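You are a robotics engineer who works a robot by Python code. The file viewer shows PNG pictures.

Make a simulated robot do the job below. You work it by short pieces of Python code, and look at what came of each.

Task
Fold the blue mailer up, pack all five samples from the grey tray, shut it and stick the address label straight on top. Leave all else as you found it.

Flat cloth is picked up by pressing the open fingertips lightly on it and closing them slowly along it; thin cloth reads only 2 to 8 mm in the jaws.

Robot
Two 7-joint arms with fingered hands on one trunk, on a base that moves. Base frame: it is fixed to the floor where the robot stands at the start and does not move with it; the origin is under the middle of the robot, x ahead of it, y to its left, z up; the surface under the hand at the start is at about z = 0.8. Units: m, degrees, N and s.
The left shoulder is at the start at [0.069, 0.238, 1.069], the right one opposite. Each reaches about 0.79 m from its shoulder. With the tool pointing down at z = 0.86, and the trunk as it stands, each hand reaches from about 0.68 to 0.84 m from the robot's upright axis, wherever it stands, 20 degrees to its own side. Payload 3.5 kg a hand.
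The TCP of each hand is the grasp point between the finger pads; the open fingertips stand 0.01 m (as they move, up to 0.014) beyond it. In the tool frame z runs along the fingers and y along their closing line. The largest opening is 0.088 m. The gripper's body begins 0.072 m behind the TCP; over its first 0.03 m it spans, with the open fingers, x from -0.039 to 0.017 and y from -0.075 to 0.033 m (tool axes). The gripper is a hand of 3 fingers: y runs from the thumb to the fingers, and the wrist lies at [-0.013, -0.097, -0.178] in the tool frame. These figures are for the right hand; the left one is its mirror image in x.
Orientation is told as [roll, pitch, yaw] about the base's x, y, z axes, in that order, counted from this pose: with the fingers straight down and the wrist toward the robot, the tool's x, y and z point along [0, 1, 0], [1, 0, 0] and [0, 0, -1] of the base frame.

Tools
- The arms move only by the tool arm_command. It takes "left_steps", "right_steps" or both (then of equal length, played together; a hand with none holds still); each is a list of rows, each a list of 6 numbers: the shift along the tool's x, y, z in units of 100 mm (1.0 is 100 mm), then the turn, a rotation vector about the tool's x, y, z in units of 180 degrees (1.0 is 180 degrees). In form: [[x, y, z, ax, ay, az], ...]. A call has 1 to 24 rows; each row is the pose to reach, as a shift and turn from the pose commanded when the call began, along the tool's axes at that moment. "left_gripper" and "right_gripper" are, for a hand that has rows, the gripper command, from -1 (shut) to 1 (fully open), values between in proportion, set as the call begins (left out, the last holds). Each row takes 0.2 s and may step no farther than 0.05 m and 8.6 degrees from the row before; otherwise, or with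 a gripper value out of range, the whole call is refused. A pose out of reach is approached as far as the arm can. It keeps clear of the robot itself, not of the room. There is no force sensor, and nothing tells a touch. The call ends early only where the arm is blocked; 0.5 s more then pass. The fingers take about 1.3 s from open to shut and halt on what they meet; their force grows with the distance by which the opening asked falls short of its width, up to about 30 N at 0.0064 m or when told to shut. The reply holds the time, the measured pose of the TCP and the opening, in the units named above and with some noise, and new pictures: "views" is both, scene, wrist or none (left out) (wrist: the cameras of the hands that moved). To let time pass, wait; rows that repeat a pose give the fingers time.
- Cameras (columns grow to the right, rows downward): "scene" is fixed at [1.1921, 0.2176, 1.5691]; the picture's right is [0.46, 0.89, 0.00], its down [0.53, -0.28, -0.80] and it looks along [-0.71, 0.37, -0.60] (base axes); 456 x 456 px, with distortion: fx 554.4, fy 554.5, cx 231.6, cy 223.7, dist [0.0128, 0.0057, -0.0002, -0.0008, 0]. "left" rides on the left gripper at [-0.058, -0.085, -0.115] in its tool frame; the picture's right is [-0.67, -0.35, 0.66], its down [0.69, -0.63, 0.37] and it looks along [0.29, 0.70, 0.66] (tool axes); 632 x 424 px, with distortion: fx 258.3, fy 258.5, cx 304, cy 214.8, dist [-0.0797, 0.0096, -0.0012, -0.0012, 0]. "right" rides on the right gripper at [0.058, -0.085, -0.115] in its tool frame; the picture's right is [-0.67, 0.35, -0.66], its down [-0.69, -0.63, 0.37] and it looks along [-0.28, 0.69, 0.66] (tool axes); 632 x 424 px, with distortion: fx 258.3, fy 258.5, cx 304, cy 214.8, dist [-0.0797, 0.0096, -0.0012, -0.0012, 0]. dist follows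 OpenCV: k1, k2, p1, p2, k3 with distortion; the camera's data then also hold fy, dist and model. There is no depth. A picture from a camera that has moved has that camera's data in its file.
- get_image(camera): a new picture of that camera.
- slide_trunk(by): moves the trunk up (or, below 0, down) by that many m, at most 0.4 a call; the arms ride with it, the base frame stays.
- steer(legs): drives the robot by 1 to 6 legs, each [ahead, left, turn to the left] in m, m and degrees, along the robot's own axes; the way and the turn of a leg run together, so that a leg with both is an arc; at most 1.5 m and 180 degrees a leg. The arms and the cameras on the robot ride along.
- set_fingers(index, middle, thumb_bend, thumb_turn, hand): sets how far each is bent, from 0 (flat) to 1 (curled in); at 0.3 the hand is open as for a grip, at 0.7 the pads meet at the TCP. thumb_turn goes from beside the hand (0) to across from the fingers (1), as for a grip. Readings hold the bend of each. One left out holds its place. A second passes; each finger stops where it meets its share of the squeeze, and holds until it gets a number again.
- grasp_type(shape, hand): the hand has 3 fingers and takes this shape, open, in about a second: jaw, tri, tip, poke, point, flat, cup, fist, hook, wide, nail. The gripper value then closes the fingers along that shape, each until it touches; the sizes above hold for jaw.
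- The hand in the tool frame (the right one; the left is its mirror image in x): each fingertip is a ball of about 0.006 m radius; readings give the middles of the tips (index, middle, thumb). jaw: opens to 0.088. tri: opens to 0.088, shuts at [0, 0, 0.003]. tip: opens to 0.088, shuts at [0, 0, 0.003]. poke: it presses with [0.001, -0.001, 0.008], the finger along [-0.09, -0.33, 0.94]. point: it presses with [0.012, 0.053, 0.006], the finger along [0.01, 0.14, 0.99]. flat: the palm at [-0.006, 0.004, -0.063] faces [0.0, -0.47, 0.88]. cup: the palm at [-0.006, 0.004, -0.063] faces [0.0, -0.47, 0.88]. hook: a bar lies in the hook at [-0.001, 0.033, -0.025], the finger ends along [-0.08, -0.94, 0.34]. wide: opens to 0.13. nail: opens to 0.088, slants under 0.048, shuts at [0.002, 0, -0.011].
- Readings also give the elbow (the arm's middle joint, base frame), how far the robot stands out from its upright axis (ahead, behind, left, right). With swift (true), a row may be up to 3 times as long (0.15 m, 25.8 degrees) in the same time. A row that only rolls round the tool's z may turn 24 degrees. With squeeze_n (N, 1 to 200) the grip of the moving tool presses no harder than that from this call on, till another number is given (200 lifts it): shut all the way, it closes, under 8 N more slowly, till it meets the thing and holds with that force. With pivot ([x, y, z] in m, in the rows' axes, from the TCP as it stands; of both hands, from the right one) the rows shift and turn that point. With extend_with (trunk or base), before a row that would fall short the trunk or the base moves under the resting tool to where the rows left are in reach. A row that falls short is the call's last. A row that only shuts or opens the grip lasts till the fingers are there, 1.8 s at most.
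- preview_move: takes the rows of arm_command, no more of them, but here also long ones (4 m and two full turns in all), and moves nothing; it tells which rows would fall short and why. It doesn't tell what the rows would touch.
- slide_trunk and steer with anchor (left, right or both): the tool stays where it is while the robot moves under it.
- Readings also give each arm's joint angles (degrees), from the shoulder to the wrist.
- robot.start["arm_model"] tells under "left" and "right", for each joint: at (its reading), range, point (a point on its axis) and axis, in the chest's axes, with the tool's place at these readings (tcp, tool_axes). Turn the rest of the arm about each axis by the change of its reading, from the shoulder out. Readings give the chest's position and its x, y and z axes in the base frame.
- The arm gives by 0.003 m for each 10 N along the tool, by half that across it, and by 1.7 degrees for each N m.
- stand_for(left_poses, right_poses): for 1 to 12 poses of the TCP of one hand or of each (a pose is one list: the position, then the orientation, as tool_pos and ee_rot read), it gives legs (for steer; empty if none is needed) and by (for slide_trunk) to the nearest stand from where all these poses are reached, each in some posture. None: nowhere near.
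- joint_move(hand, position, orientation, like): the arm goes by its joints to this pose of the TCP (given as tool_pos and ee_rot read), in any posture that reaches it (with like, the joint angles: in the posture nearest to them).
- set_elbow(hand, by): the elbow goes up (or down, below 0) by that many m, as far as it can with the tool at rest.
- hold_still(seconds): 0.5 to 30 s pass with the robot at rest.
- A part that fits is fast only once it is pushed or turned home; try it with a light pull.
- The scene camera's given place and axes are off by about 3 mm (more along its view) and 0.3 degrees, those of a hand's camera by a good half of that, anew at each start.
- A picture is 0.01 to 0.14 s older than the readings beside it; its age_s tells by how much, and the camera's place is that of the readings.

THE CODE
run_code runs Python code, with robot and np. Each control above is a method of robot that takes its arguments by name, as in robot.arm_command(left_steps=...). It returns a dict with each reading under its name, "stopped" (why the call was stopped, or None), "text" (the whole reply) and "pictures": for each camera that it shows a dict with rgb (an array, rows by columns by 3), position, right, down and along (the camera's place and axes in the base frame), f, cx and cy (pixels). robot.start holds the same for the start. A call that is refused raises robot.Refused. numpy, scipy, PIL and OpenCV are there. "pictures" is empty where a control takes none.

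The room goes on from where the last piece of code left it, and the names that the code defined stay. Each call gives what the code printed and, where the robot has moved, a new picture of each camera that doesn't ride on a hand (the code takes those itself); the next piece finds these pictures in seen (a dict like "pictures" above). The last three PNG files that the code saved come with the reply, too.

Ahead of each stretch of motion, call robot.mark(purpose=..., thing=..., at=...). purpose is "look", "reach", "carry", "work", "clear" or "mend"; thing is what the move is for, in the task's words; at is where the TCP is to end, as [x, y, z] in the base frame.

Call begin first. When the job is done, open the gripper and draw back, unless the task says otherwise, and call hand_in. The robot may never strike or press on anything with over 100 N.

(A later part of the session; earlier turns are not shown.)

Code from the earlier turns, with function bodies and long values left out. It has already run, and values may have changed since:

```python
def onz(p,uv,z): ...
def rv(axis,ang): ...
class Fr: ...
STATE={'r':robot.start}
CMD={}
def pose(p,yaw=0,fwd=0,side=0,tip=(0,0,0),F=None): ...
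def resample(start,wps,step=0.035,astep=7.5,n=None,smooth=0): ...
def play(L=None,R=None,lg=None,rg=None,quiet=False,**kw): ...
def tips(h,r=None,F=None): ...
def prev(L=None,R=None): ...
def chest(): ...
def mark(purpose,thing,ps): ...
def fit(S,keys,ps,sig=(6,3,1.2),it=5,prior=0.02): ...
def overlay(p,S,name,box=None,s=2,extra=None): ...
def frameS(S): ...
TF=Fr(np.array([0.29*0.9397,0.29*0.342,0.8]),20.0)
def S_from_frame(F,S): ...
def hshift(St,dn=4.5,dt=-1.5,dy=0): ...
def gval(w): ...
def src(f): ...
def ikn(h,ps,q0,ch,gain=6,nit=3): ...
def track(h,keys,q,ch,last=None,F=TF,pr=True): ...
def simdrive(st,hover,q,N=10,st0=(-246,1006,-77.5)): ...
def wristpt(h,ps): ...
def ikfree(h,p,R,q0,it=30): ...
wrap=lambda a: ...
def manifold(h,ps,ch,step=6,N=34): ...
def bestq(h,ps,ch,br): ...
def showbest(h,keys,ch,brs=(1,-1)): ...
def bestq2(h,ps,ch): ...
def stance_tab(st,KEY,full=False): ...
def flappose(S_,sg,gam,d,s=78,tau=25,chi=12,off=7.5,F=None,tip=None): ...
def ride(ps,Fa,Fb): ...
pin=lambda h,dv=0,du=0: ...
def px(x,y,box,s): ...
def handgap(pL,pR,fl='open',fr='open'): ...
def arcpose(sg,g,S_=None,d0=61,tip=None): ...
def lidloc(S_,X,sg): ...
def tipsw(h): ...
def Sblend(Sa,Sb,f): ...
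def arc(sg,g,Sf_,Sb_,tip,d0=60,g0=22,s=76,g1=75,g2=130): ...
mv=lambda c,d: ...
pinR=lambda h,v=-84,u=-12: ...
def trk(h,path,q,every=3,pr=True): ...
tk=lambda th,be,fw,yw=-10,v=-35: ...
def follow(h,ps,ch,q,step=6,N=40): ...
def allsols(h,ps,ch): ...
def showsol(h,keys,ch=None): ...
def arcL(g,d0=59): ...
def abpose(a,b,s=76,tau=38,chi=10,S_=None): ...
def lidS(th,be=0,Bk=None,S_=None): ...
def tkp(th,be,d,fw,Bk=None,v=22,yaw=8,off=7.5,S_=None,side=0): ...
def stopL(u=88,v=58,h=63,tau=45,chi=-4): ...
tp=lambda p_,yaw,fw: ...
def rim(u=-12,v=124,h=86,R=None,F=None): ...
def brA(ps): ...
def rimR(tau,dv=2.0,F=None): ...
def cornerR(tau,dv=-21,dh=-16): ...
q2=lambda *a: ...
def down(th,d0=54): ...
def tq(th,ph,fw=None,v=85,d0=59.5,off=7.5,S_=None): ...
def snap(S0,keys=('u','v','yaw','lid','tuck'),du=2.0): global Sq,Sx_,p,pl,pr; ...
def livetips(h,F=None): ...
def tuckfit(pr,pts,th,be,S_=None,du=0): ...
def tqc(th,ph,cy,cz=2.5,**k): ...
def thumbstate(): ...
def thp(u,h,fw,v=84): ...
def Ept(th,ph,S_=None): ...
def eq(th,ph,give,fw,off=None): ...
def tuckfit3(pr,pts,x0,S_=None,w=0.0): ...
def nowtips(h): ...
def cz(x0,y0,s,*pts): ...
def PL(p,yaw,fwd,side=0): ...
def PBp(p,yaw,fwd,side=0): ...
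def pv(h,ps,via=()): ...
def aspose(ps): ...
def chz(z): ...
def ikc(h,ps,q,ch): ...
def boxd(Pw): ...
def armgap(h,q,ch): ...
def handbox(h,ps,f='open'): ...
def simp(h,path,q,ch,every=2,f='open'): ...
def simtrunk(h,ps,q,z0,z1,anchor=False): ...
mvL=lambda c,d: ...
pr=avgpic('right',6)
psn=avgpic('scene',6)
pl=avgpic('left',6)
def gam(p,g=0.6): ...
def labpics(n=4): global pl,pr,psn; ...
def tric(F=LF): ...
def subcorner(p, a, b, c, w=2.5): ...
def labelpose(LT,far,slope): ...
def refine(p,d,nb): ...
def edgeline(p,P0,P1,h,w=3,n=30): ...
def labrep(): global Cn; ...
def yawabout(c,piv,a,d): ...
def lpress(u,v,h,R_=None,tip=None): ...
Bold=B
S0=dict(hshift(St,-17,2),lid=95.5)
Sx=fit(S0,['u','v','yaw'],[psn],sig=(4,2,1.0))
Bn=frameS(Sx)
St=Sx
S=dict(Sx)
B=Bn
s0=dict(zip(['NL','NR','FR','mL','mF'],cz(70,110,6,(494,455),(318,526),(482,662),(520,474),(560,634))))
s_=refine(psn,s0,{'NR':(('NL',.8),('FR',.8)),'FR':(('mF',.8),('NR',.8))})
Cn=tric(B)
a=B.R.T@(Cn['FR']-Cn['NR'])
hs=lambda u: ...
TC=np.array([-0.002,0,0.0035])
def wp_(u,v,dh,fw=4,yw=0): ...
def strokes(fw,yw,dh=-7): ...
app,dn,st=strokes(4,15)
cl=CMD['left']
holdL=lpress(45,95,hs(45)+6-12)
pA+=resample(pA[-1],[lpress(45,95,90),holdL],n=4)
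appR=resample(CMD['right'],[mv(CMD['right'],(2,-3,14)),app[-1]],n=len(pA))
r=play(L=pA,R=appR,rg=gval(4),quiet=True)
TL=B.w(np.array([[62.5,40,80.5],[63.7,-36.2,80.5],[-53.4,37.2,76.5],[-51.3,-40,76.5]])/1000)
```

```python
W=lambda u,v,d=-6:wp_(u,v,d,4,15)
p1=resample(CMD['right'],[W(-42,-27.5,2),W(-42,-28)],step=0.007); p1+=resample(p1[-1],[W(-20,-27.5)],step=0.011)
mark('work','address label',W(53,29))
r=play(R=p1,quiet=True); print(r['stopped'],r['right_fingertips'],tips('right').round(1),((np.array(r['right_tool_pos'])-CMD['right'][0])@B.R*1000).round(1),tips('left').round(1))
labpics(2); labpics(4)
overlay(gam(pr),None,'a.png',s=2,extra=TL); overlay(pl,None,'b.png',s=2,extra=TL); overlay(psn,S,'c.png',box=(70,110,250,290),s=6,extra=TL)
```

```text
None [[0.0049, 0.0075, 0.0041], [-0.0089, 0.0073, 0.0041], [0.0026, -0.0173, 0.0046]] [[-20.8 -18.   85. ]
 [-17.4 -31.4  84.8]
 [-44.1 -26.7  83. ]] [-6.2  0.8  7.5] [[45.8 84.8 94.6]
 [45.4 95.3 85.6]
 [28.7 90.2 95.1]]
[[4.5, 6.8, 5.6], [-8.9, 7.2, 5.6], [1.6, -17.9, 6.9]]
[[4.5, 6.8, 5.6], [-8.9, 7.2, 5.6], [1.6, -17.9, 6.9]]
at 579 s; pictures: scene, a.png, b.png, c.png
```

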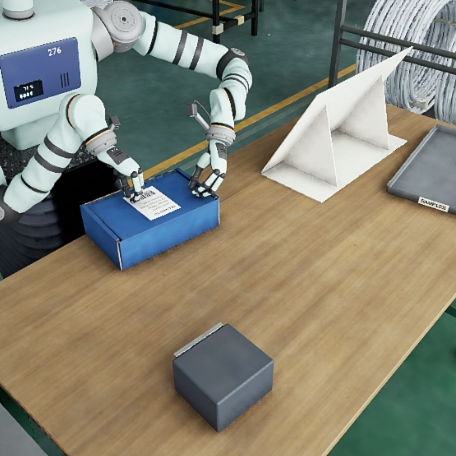

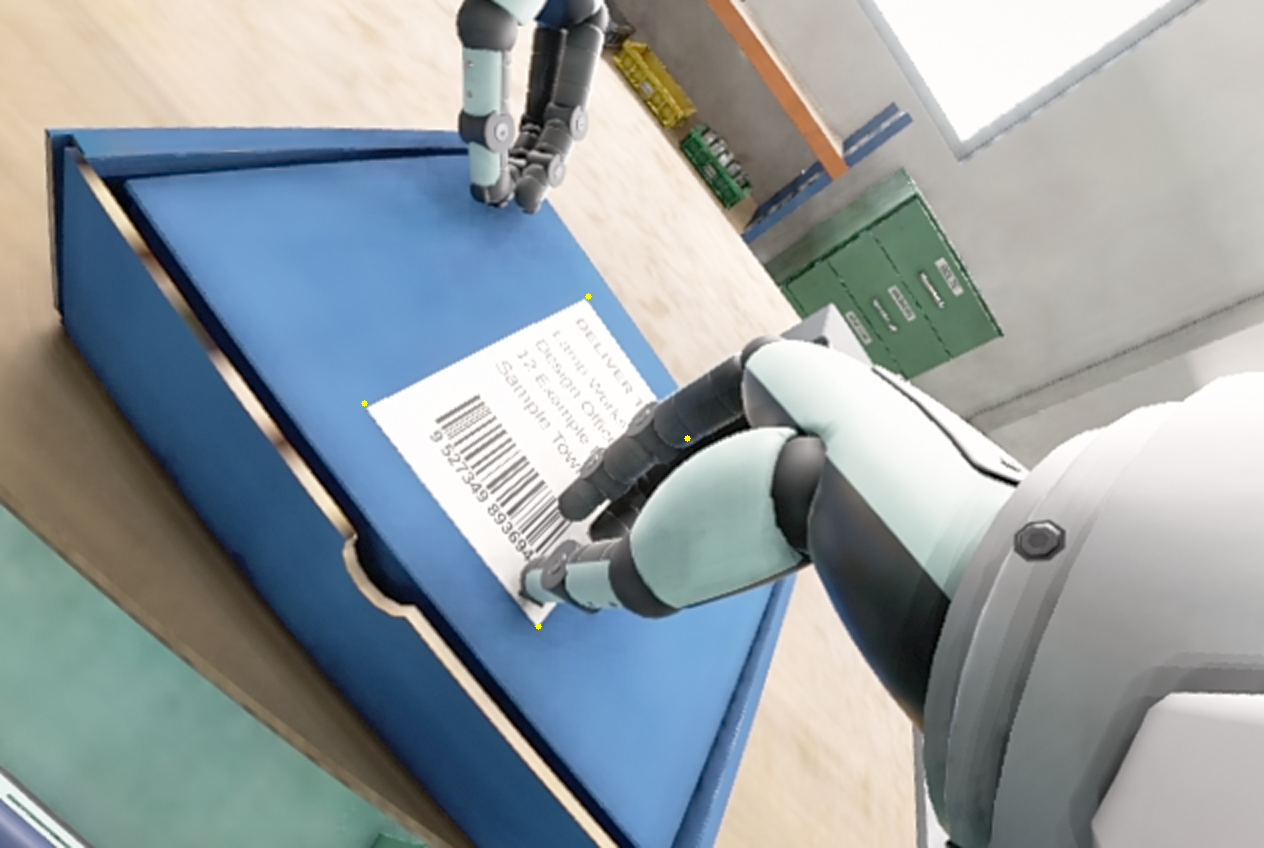

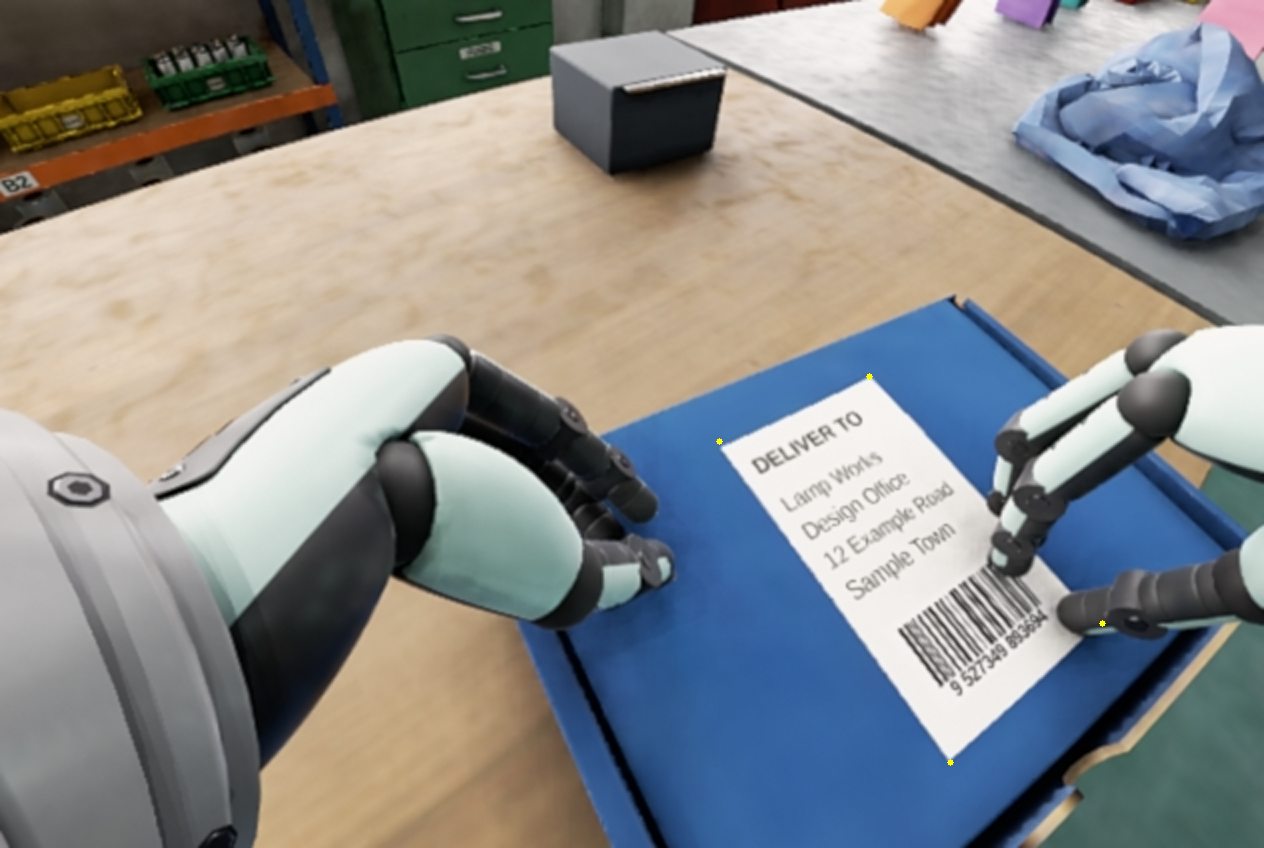

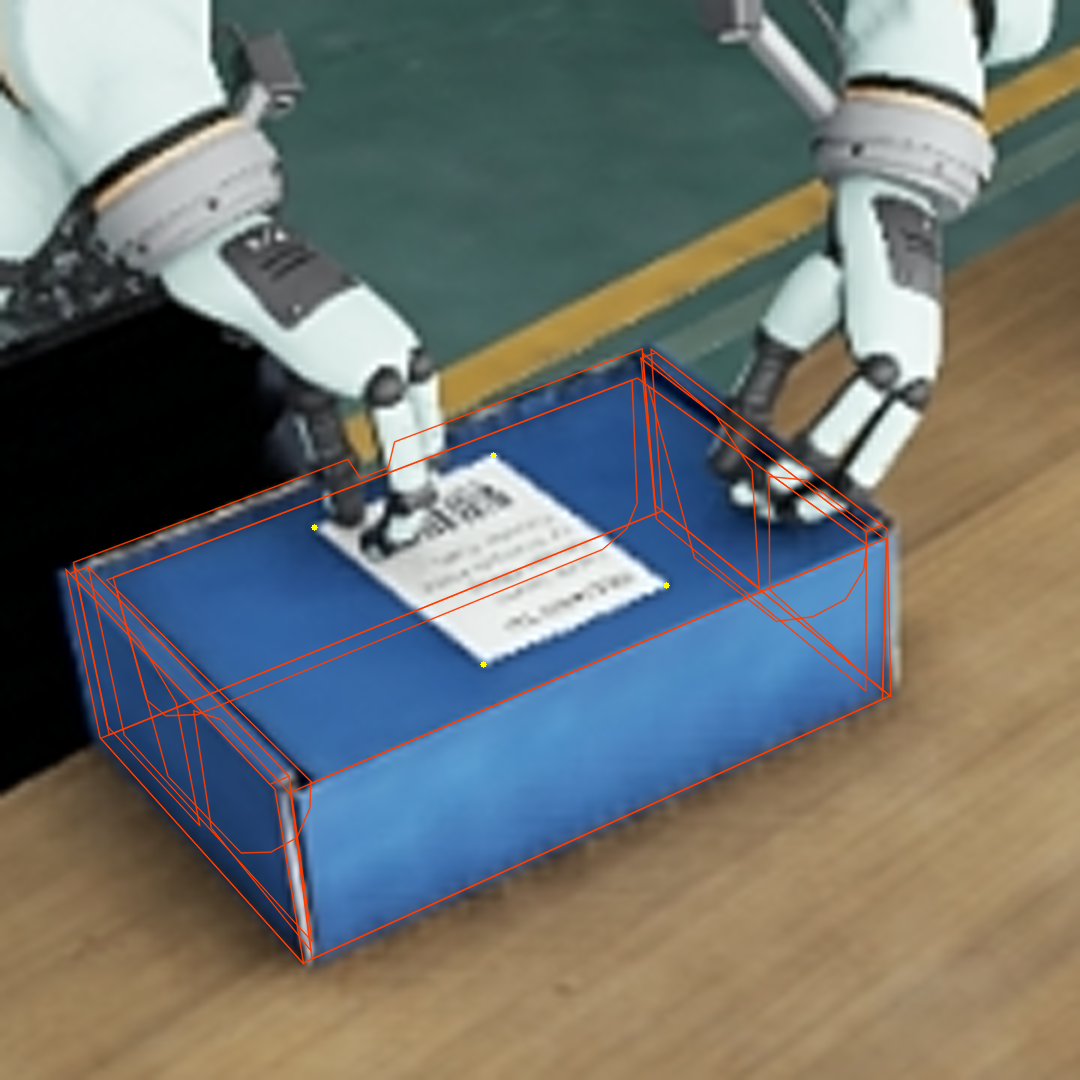

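```python
p2=resample(CMD['right'],[W(72,-25),W(66,-8),W(60,1),W(20,0)],step=0.016)
prev(R=p2)
r=play(R=p2,quiet=True); print(r['stopped'],r['right_fingertips'],tips('right').round(1),((np.array(r['right_tool_pos'])-CMD['right'][0])@B.R*1000).round(1),tips('left').round(1),r['right_joint angles'])
labpics(2); labpics(4)
overlay(gam(pr),None,'a.png',s=2,extra=TL); overlay(pl,None,'b.png',s=2,extra=TL); overlay(psn,S,'c.png',box=(70,110,250,290),s=6,extra=TL)
```

```text
every row is in reach
right fingertips at the last pose, as now bent (base frame): [[0.249, 0.526, 0.878], [0.255, 0.514, 0.878], [0.227, 0.513, 0.875]]
None [[0.0052, 0.0127, 0.0048], [-0.0099, 0.0096, 0.0046], [0.0023, -0.0045, 0.002]] [[33.7  8.  84.6]
 [34.4 -7.4 84.6]
 [17.6  0.8 85.9]] [ 3.1 -2.2  5.8] [[44.3 85.4 91.6]
 [36.7 97.8 85.1]
 [27.2 90.8 92.3]] [53.1, 12.3, -45.1, 113.1, 55.6, -131.2, 102.5]
[[4.9, 12.9, 6.4], [-10.4, 10.3, 5.2], [1.3, -5.1, 3.2]]
[[4.9, 12.9, 6.4], [-10.4, 10.3, 5.2], [1.3, -5.1, 3.2]]
at 581 s; pictures: scene, a.png, b.png, c.png
```

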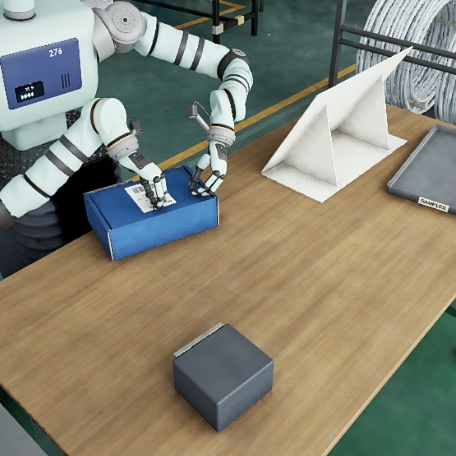

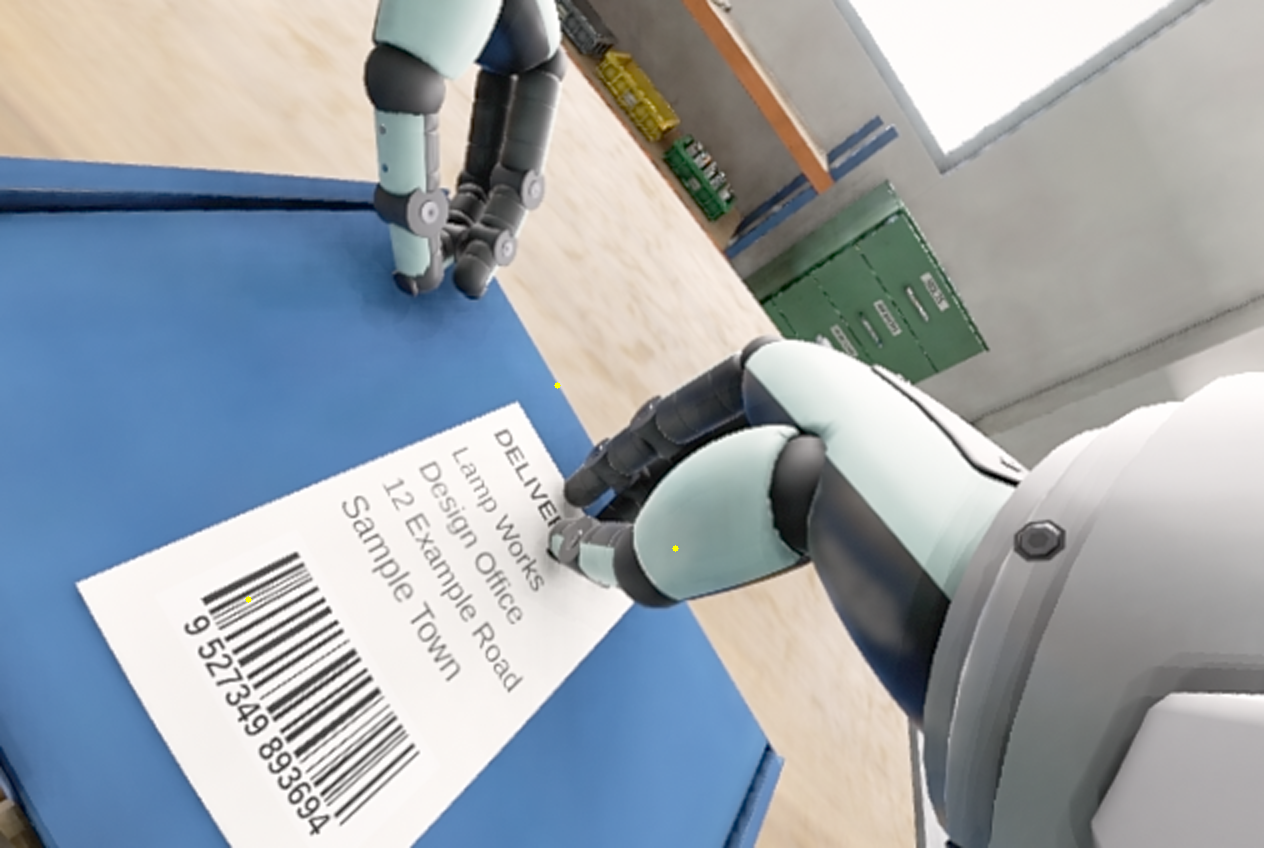

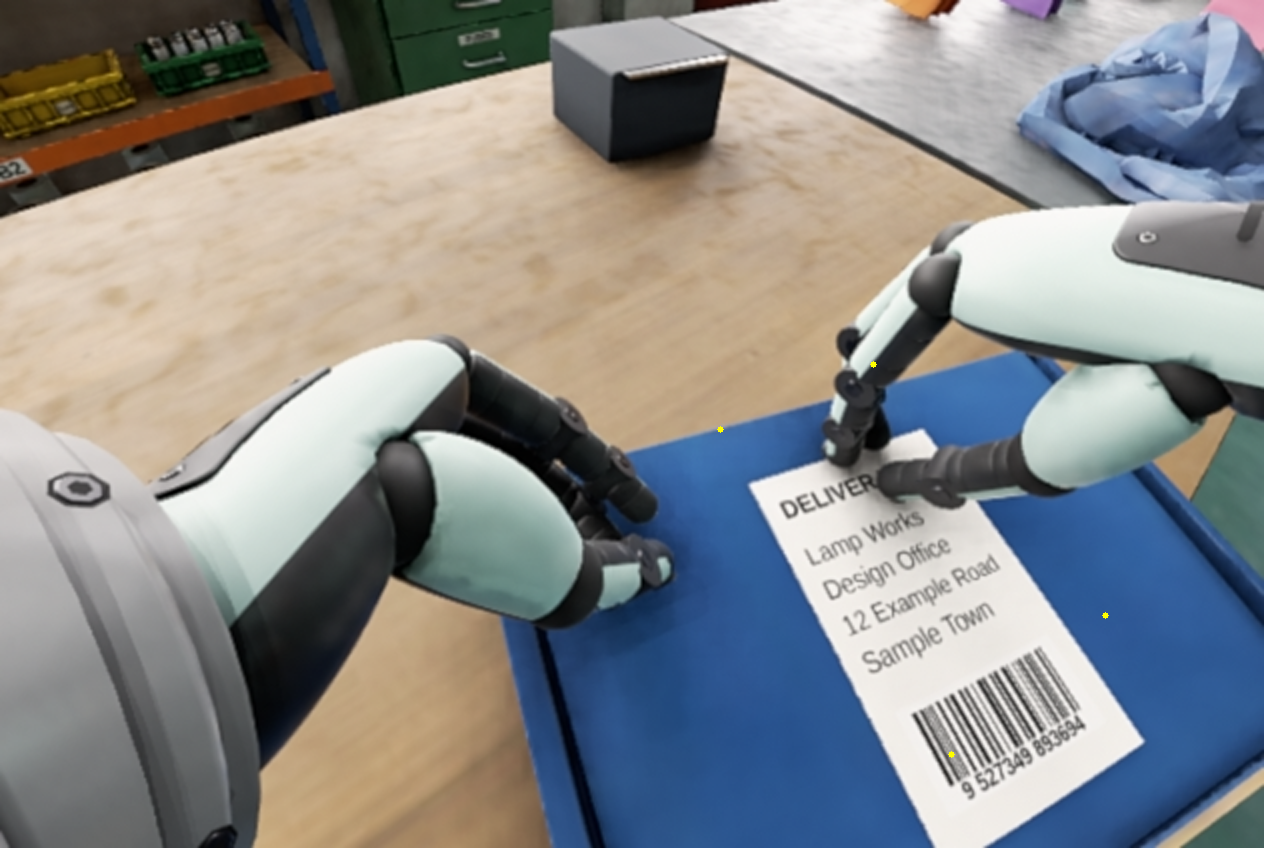

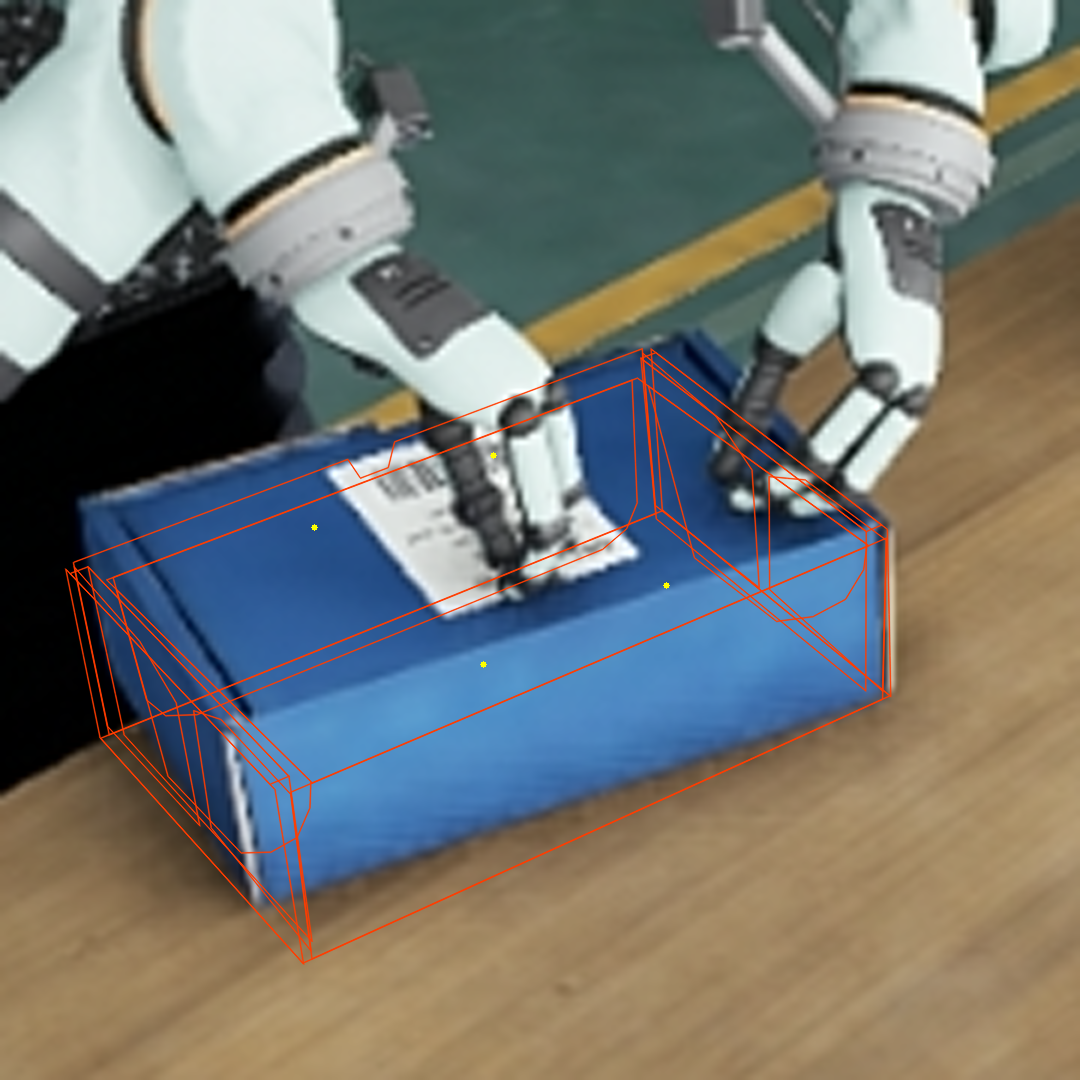

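```python
Bold=B; piv=B.w(np.array([40,97,0])/1000); Rz=rv([0,0,1],-11)
Bg=Fr(piv+Rz@(B.o-piv)+B.R@np.array([-0.006,0,0]),B.yaw-11)
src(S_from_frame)
S0=S_from_frame(Bg,St)
Sx=fit(S0,['u','v','yaw'],[psn],sig=(6,3,1.0))
Bn=frameS(Sx); print(np.round(TF.l(Bn.o)*1000,1),Bn.yaw)
print('front corners',(TF.l(Bn.w(np.array([[-80,126,0],[-80,-126,0]])/1000))*1000).round(0))
LBL=np.array([[62.5,40,80.5],[63.7,-36.2,80.5],[-53.4,37.2,76.5],[-51.3,-40,76.5]])/1000
overlay(psn,Sx,'a.png',box=(70,140,250,290),s=6,extra=Bn.w(LBL)); overlay(pl,Sx,'b.png',s=2,extra=Bn.w(LBL))
print(tips('left',F=Bn).round(1),tips('right',F=Bn).round(1))
```

```text
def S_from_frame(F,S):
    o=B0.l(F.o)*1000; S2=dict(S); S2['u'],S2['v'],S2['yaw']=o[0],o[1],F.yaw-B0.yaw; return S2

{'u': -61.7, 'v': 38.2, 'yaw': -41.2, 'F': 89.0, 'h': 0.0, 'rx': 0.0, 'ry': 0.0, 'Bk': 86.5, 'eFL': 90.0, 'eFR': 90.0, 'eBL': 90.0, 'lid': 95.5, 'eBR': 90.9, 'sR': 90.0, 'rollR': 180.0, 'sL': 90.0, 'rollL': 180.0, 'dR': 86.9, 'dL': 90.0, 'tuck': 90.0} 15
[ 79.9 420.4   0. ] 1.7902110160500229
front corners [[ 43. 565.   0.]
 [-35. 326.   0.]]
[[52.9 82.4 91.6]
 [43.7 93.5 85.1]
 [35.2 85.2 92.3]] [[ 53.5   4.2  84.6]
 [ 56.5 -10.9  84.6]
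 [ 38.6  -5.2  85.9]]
at 581 s; pictures: a.png, b.png
```

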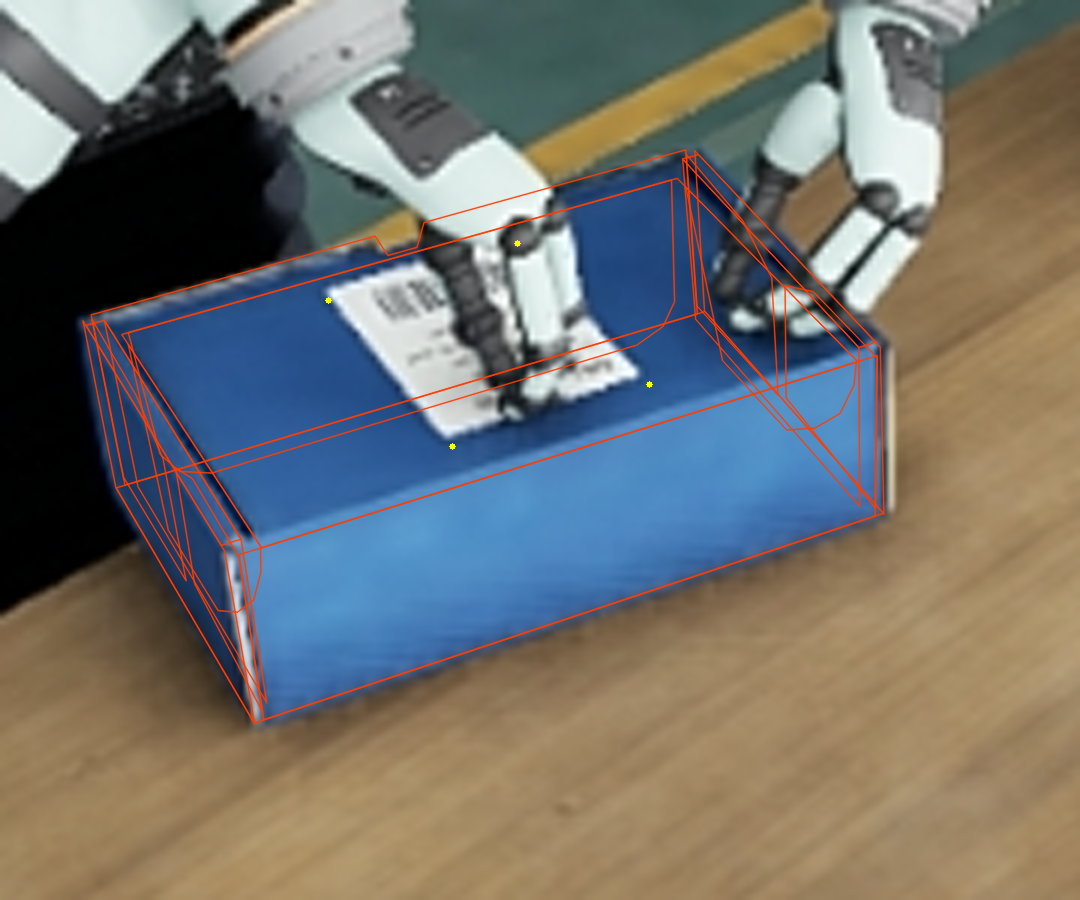

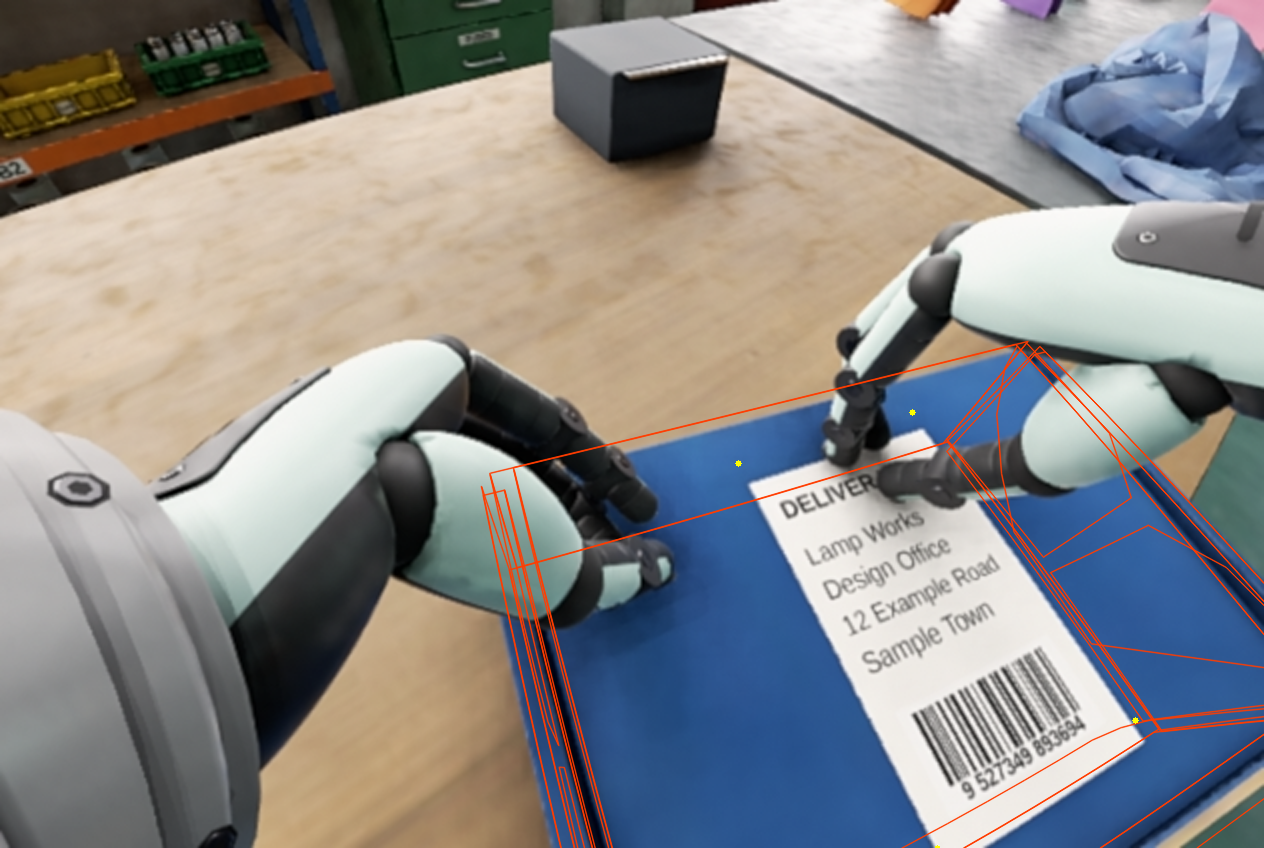

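```python
St=Sx; S=dict(Sx); B=Bn
RW=CMD['right'][1]
def Wf(F,u,v,d=-6): return (F.w(np.array([u,v,hs(u)+6+d])/1000)-RW@TC,RW)
c=CMD['right']; cl=CMD['left']
pa=resample(c,[mv(c,(3,0,14)),Wf(B,20,-2,17),Wf(B,-30,0,16),Wf(B,-41,0,10)],step=0.025); pa+=resample(pa[-1],[Wf(B,-41,0)],step=0.008)
Bt=Fr(TF.w(np.array([140,410,0])/1000),13.0)
lc=B.l(tipsw('left')[1]); N=7; pbL=[]; pbR=[]
for s in np.linspace(0,1,N+1)[1:]:
    Fs=Fr(B.o+(Bt.o-B.o)*s,B.yaw+(Bt.yaw-B.yaw)*s); ex=min(1,2*s)
    pbL.append((cl[0]+Fs.w(lc)-B.w(lc)+Fs.R[:,0]*0.008*ex,cl[1])); pbR.append(Wf(Fs,-41+12*ex,0))
print((B.R.T@(pbL[-1][0]-cl[0])*1000).round(),(B.R.T@(pbR[-1][0]-pa[-1][0])*1000).round())
prev(L=[cl]*len(pa)+pbL,R=pa+pbR); print(min((handgap(a_,b_,'shut','shut') for a_,b_ in zip([cl]*len(pa)+pbL,pa+pbR)),key=lambda x:x[2]))
mark('mend','blue mailer',pbR[-1])
r=play(R=pa,quiet=True); print(r['stopped'],tips('right').round(1),tips('left').round(1),r['right_joint angles'])
labpics(1); labpics(3)
overlay(psn,S,'c.png',box=(70,110,250,290),s=6,extra=B.w(LBL))
```

```text
[49. 17.  0.] [73.  3.  0.]
every row is in reach
left fingertips at the last pose, as now bent (base frame): [[0.304, 0.624, 0.883], [0.295, 0.635, 0.877], [0.286, 0.627, 0.884]]
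right fingertips at the last pose, as now bent (base frame): [[0.245, 0.537, 0.875], [0.248, 0.522, 0.876], [0.229, 0.527, 0.877]]
('idxtip', 'idx', 65)
None [[-42.4   4.   86.5]
 [-33.5  -6.   86.2]
 [-47.3  -3.1  87.2]] [[54.8 82.7 95.5]
 [54.4 92.8 84.2]
 [37.1 85.5 96. ]] [59.9, 13.1, -60.1, 121.8, 74.2, -149.1, 135.4]
[[5.0, 5.6, 4.8], [-10.2, 7.3, 4.9], [-3.8, -3.9, 2.1]]
[[5.0, 5.6, 4.8], [-10.2, 7.3, 4.9], [-3.8, -3.9, 2.1]]
at 584 s; pictures: scene, c.png
```

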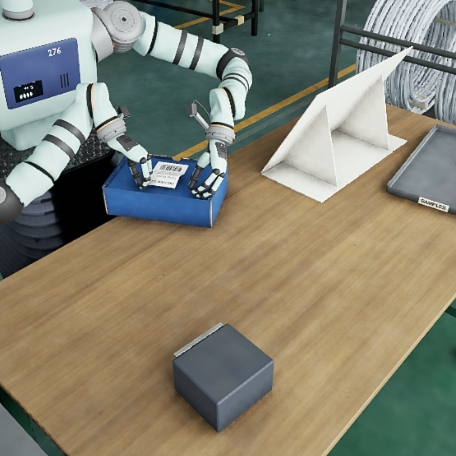

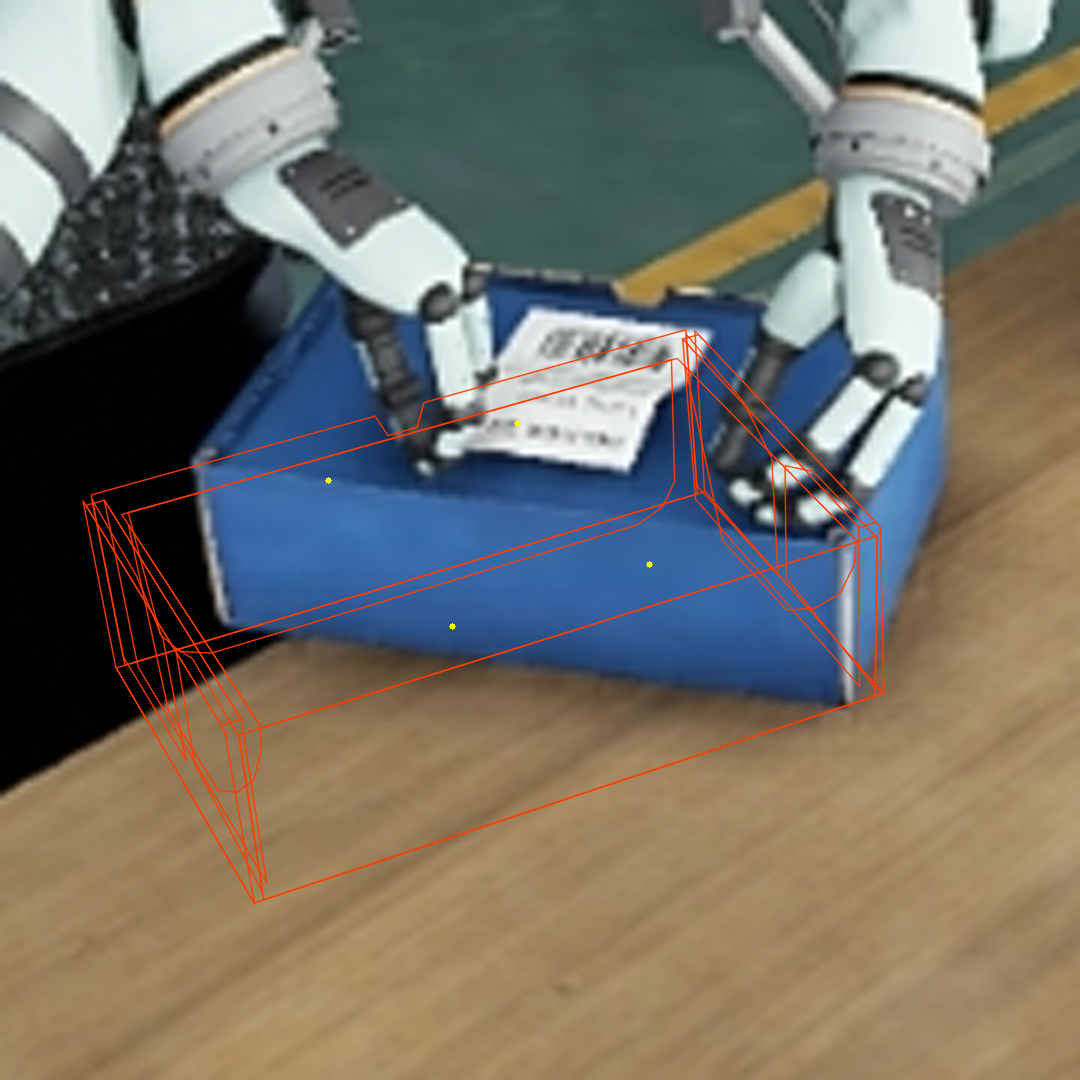

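```python
labpics(5)
overlay(gam(pr,0.75),None,'a.png',s=2); overlay(pl,None,'b.png',s=2); overlay(psn,None,'c.png',box=(85,135,245,245),s=7)
print(STATE['r']['text'])
```

```text
[[5.0, 5.6, 4.8], [-10.2, 7.3, 4.9], [-3.8, -3.9, 2.1]]
time: 583.2
left_tool_pos: [0.2468, 0.6107, 0.8962]
left_ee_rot: [-41.9, 11.9, 4.4]
left_grip_width: 0.0064
left_shape: jaw
left_bend: [0.68, 0.65, 0.68, 1.0]
left_fingertips: [[-0.0048, 0.0088, 0.0028], [0.0101, 0.0111, 0.0043], [0.0, -0.0085, 0.0027]]
left_joint angles: [47.0, 59.6, -38.7, 110.2, -118.4, 61.5, -141.2]
left_elbow: [-0.0788, 0.8726, 1.013]
right_tool_pos: [0.1605, 0.5196, 0.8888]
right_ee_rot: [0.4, -4.5, 24.8]
right_grip_width: 0.0035
right_shape: jaw
right_bend: [0.71, 0.7, 0.68, 1.0]
right_fingertips: [[0.0039, 0.0025, 0.0025], [-0.0088, 0.0067, 0.0031], [-0.0008, -0.0047, 0.0012]]
right_joint angles: [59.9, 13.1, -60.1, 121.8, 74.2, -149.1, 135.4]
right_elbow: [0.1764, 0.2224, 0.9403]
right joints allow a turn about the tool's z of: [0.0, -190.0]
trunk travel left (down, up): [-0.203, 0.251]
robot x, y, heading: [-0.1903, 0.3615, 15.8]
stands out: [0.543, 0.263, 0.537, 0.312]
chest position: [-0.1744, 0.3667, 1.1268]
chest axes: [[0.9497, 0.2672, -0.1635], [-0.2708, 0.9626, 0.0002], [0.1574, 0.0441, 0.9865]]
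at 584 s; pictures: scene, a.png, b.png, c.png
```

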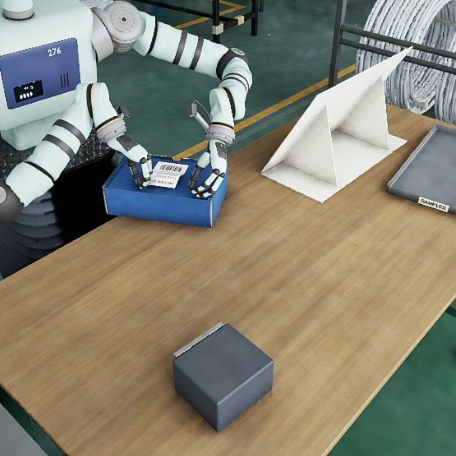

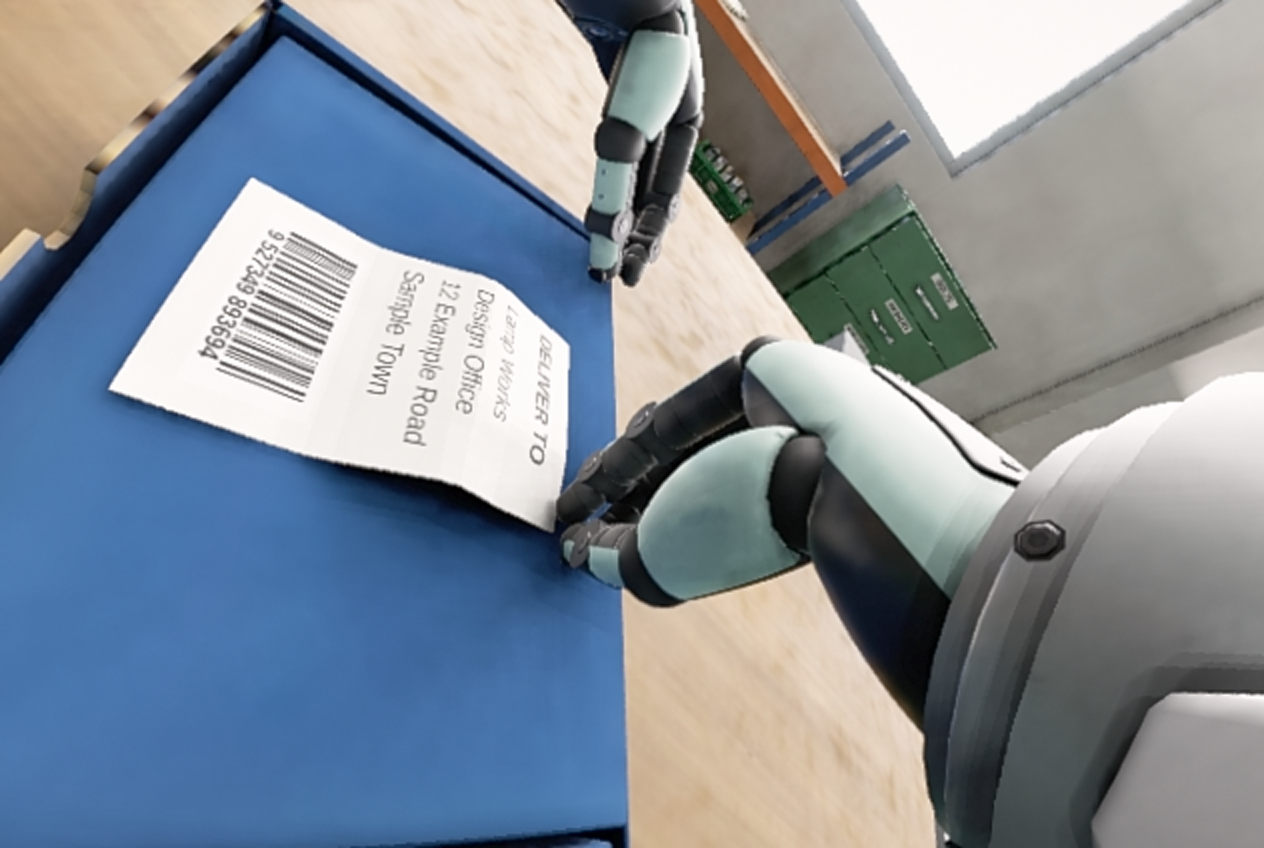

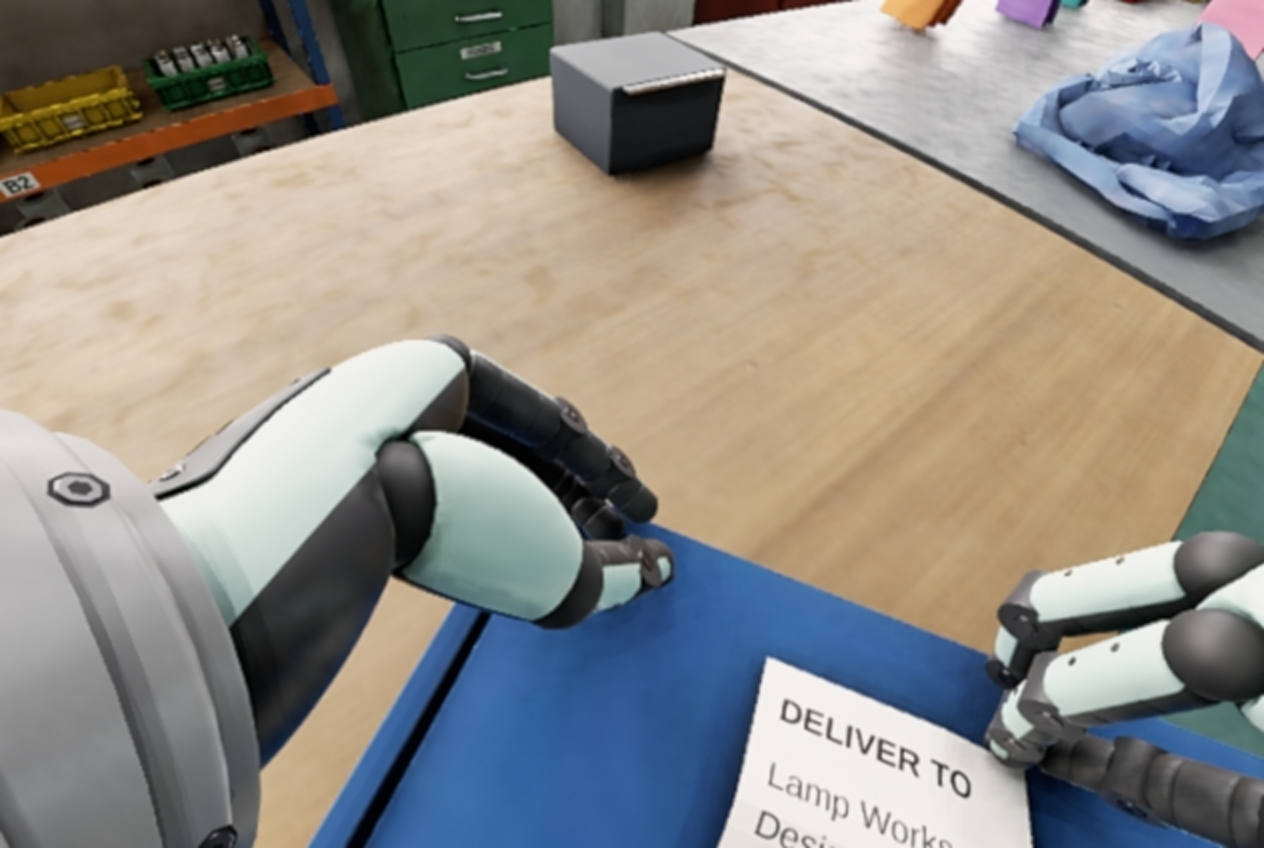

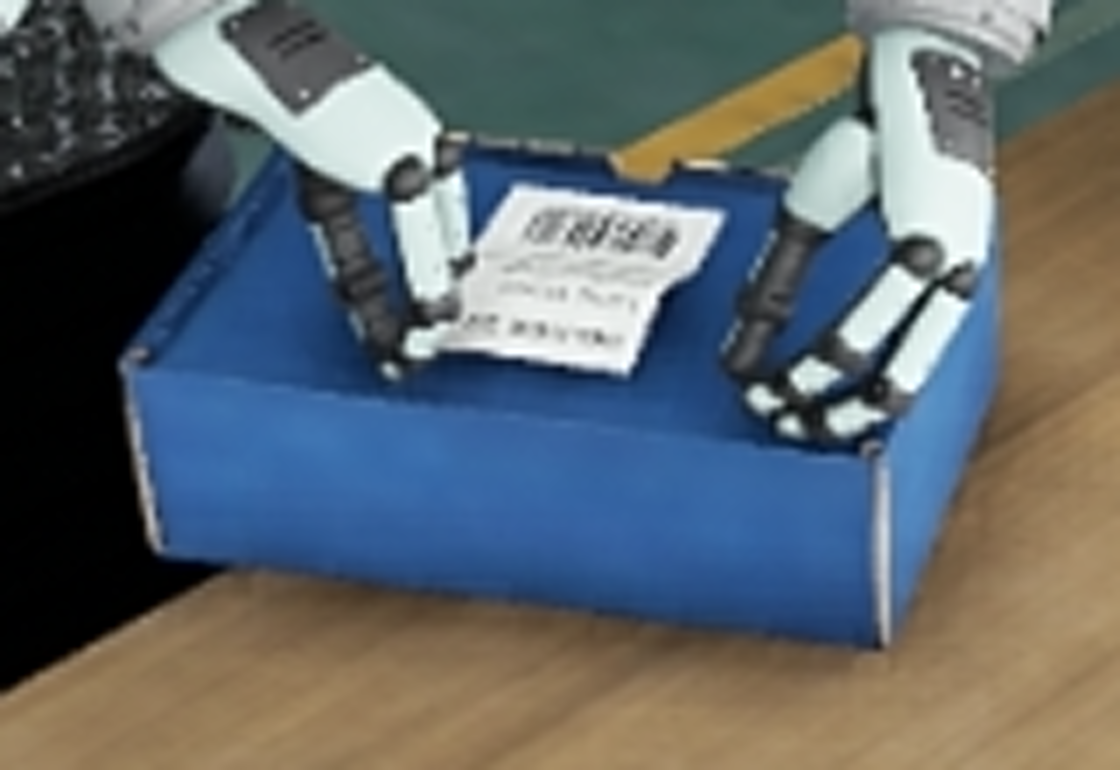

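```python
cs_=cz(85,135,7,(158,553),(885,647),(998,395),(125,357),(878,447))
G=np.array([onz(psn,q,z) for q,z in zip(cs_,(0.8,0.8,0.8,0.879,0.879))]); print((TF.l(G)*1000).round(1))
d=G[1]-G[0]; yaw0=np.degrees(np.arctan2(-d[0],d[1])); print(np.linalg.norm(d),yaw0,np.linalg.norm(G[2]-G[1]))
Rg=rv([0,0,1],yaw0); Bg=Fr((G[0]+G[1])/2-Rg[:,0]*0.080,yaw0)
Sx=fit(dict(S_from_frame(Bg,St),Bk=90,lid=93),['u','v','yaw'],[psn],sig=(3,1.0))
Sy=fit(Sx,['u','v','yaw','rx','ry','h'],[psn],sig=(2,1.0))
Bn=frameS(Sx); print(np.round(TF.l(Bn.o)*1000,1),Bn.yaw,Bn.yaw-TF.yaw)
print('corners',(TF.l(Bn.w(np.array([[-80,126,0],[-80,-126,0],[80,-126,0],[80,126,0]])/1000))*1000).round(0))
overlay(psn,Sx,'a.png',box=(85,135,245,245),s=7,extra=Bn.w(LBL)); overlay(pl,Sx,'b.png',s=2,extra=Bn.w(LBL)); overlay(gam(pr,.75),Sx,'c.png',s=2,extra=Bn.w(LBL))
print(tips('left',F=Bn).round(1),tips('right',F=Bn).round(1)); print(tips('left',F=TF).round(1),tips('right',F=TF).round(1))
```

```text
[[-28.1 373.4   0. ]
 [188.1 501.8   0. ]
 [114.4 634.4   0. ]
 [-27.3 373.1  79. ]
 [187.9 501.5  79. ]]
0.2513736049793435 -39.29686049128509 0.15173176868071273
{'u': -65.2, 'v': 129.4, 'yaw': -82.2, 'F': 89.0, 'h': 0.0, 'rx': 0.0, 'ry': 0.0, 'Bk': 90.0, 'eFL': 90.0, 'eFR': 90.0, 'eBL': 90.0, 'lid': 93.0, 'eBR': 90.9, 'sR': 90.0, 'rollR': 180.0, 'sL': 90.0, 'rollL': 180.0, 'dR': 86.9, 'dL': 90.0, 'tuck': 90.0} 16
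{'u': -63.6, 'v': 123.6, 'yaw': -81.7, 'F': 89.0, 'h': 1.5, 'rx': -0.7, 'ry': -3.9, 'Bk': 90.0, 'eFL': 90.0, 'eFR': 90.0, 'eBL': 90.0, 'lid': 93.0, 'eBR': 90.9, 'sR': 90.0, 'rollR': 180.0, 'sL': 90.0, 'rollL': 180.0, 'dR': 86.9, 'dL': 90.0, 'tuck': 90.0} 6
[ 41.1 503.1   0. ] -39.18336946952036 -59.18336946952036
corners [[ 108.  636.    0.]
 [-108.  507.    0.]
 [ -26.  370.    0.]
 [ 190.  499.    0.]]
[[78.1 89.4 95.5]
 [71.1 96.7 84.2]
 [62.8 79.9 96. ]] [[ 56.2 -33.8  86.5]
 [ 69.5 -35.5  86.2]
 [ 57.3 -42.4  87.2]]
[[157.8 481.8  95.5]
 [160.5 491.6  84.2]
 [141.9 490.1  96. ]] [[ 40.9 437.5  86.5]
 [ 46.2 425.2  86.2]
 [ 34.  432.2  87.2]]
at 584 s; pictures: a.png, b.png, c.png
```

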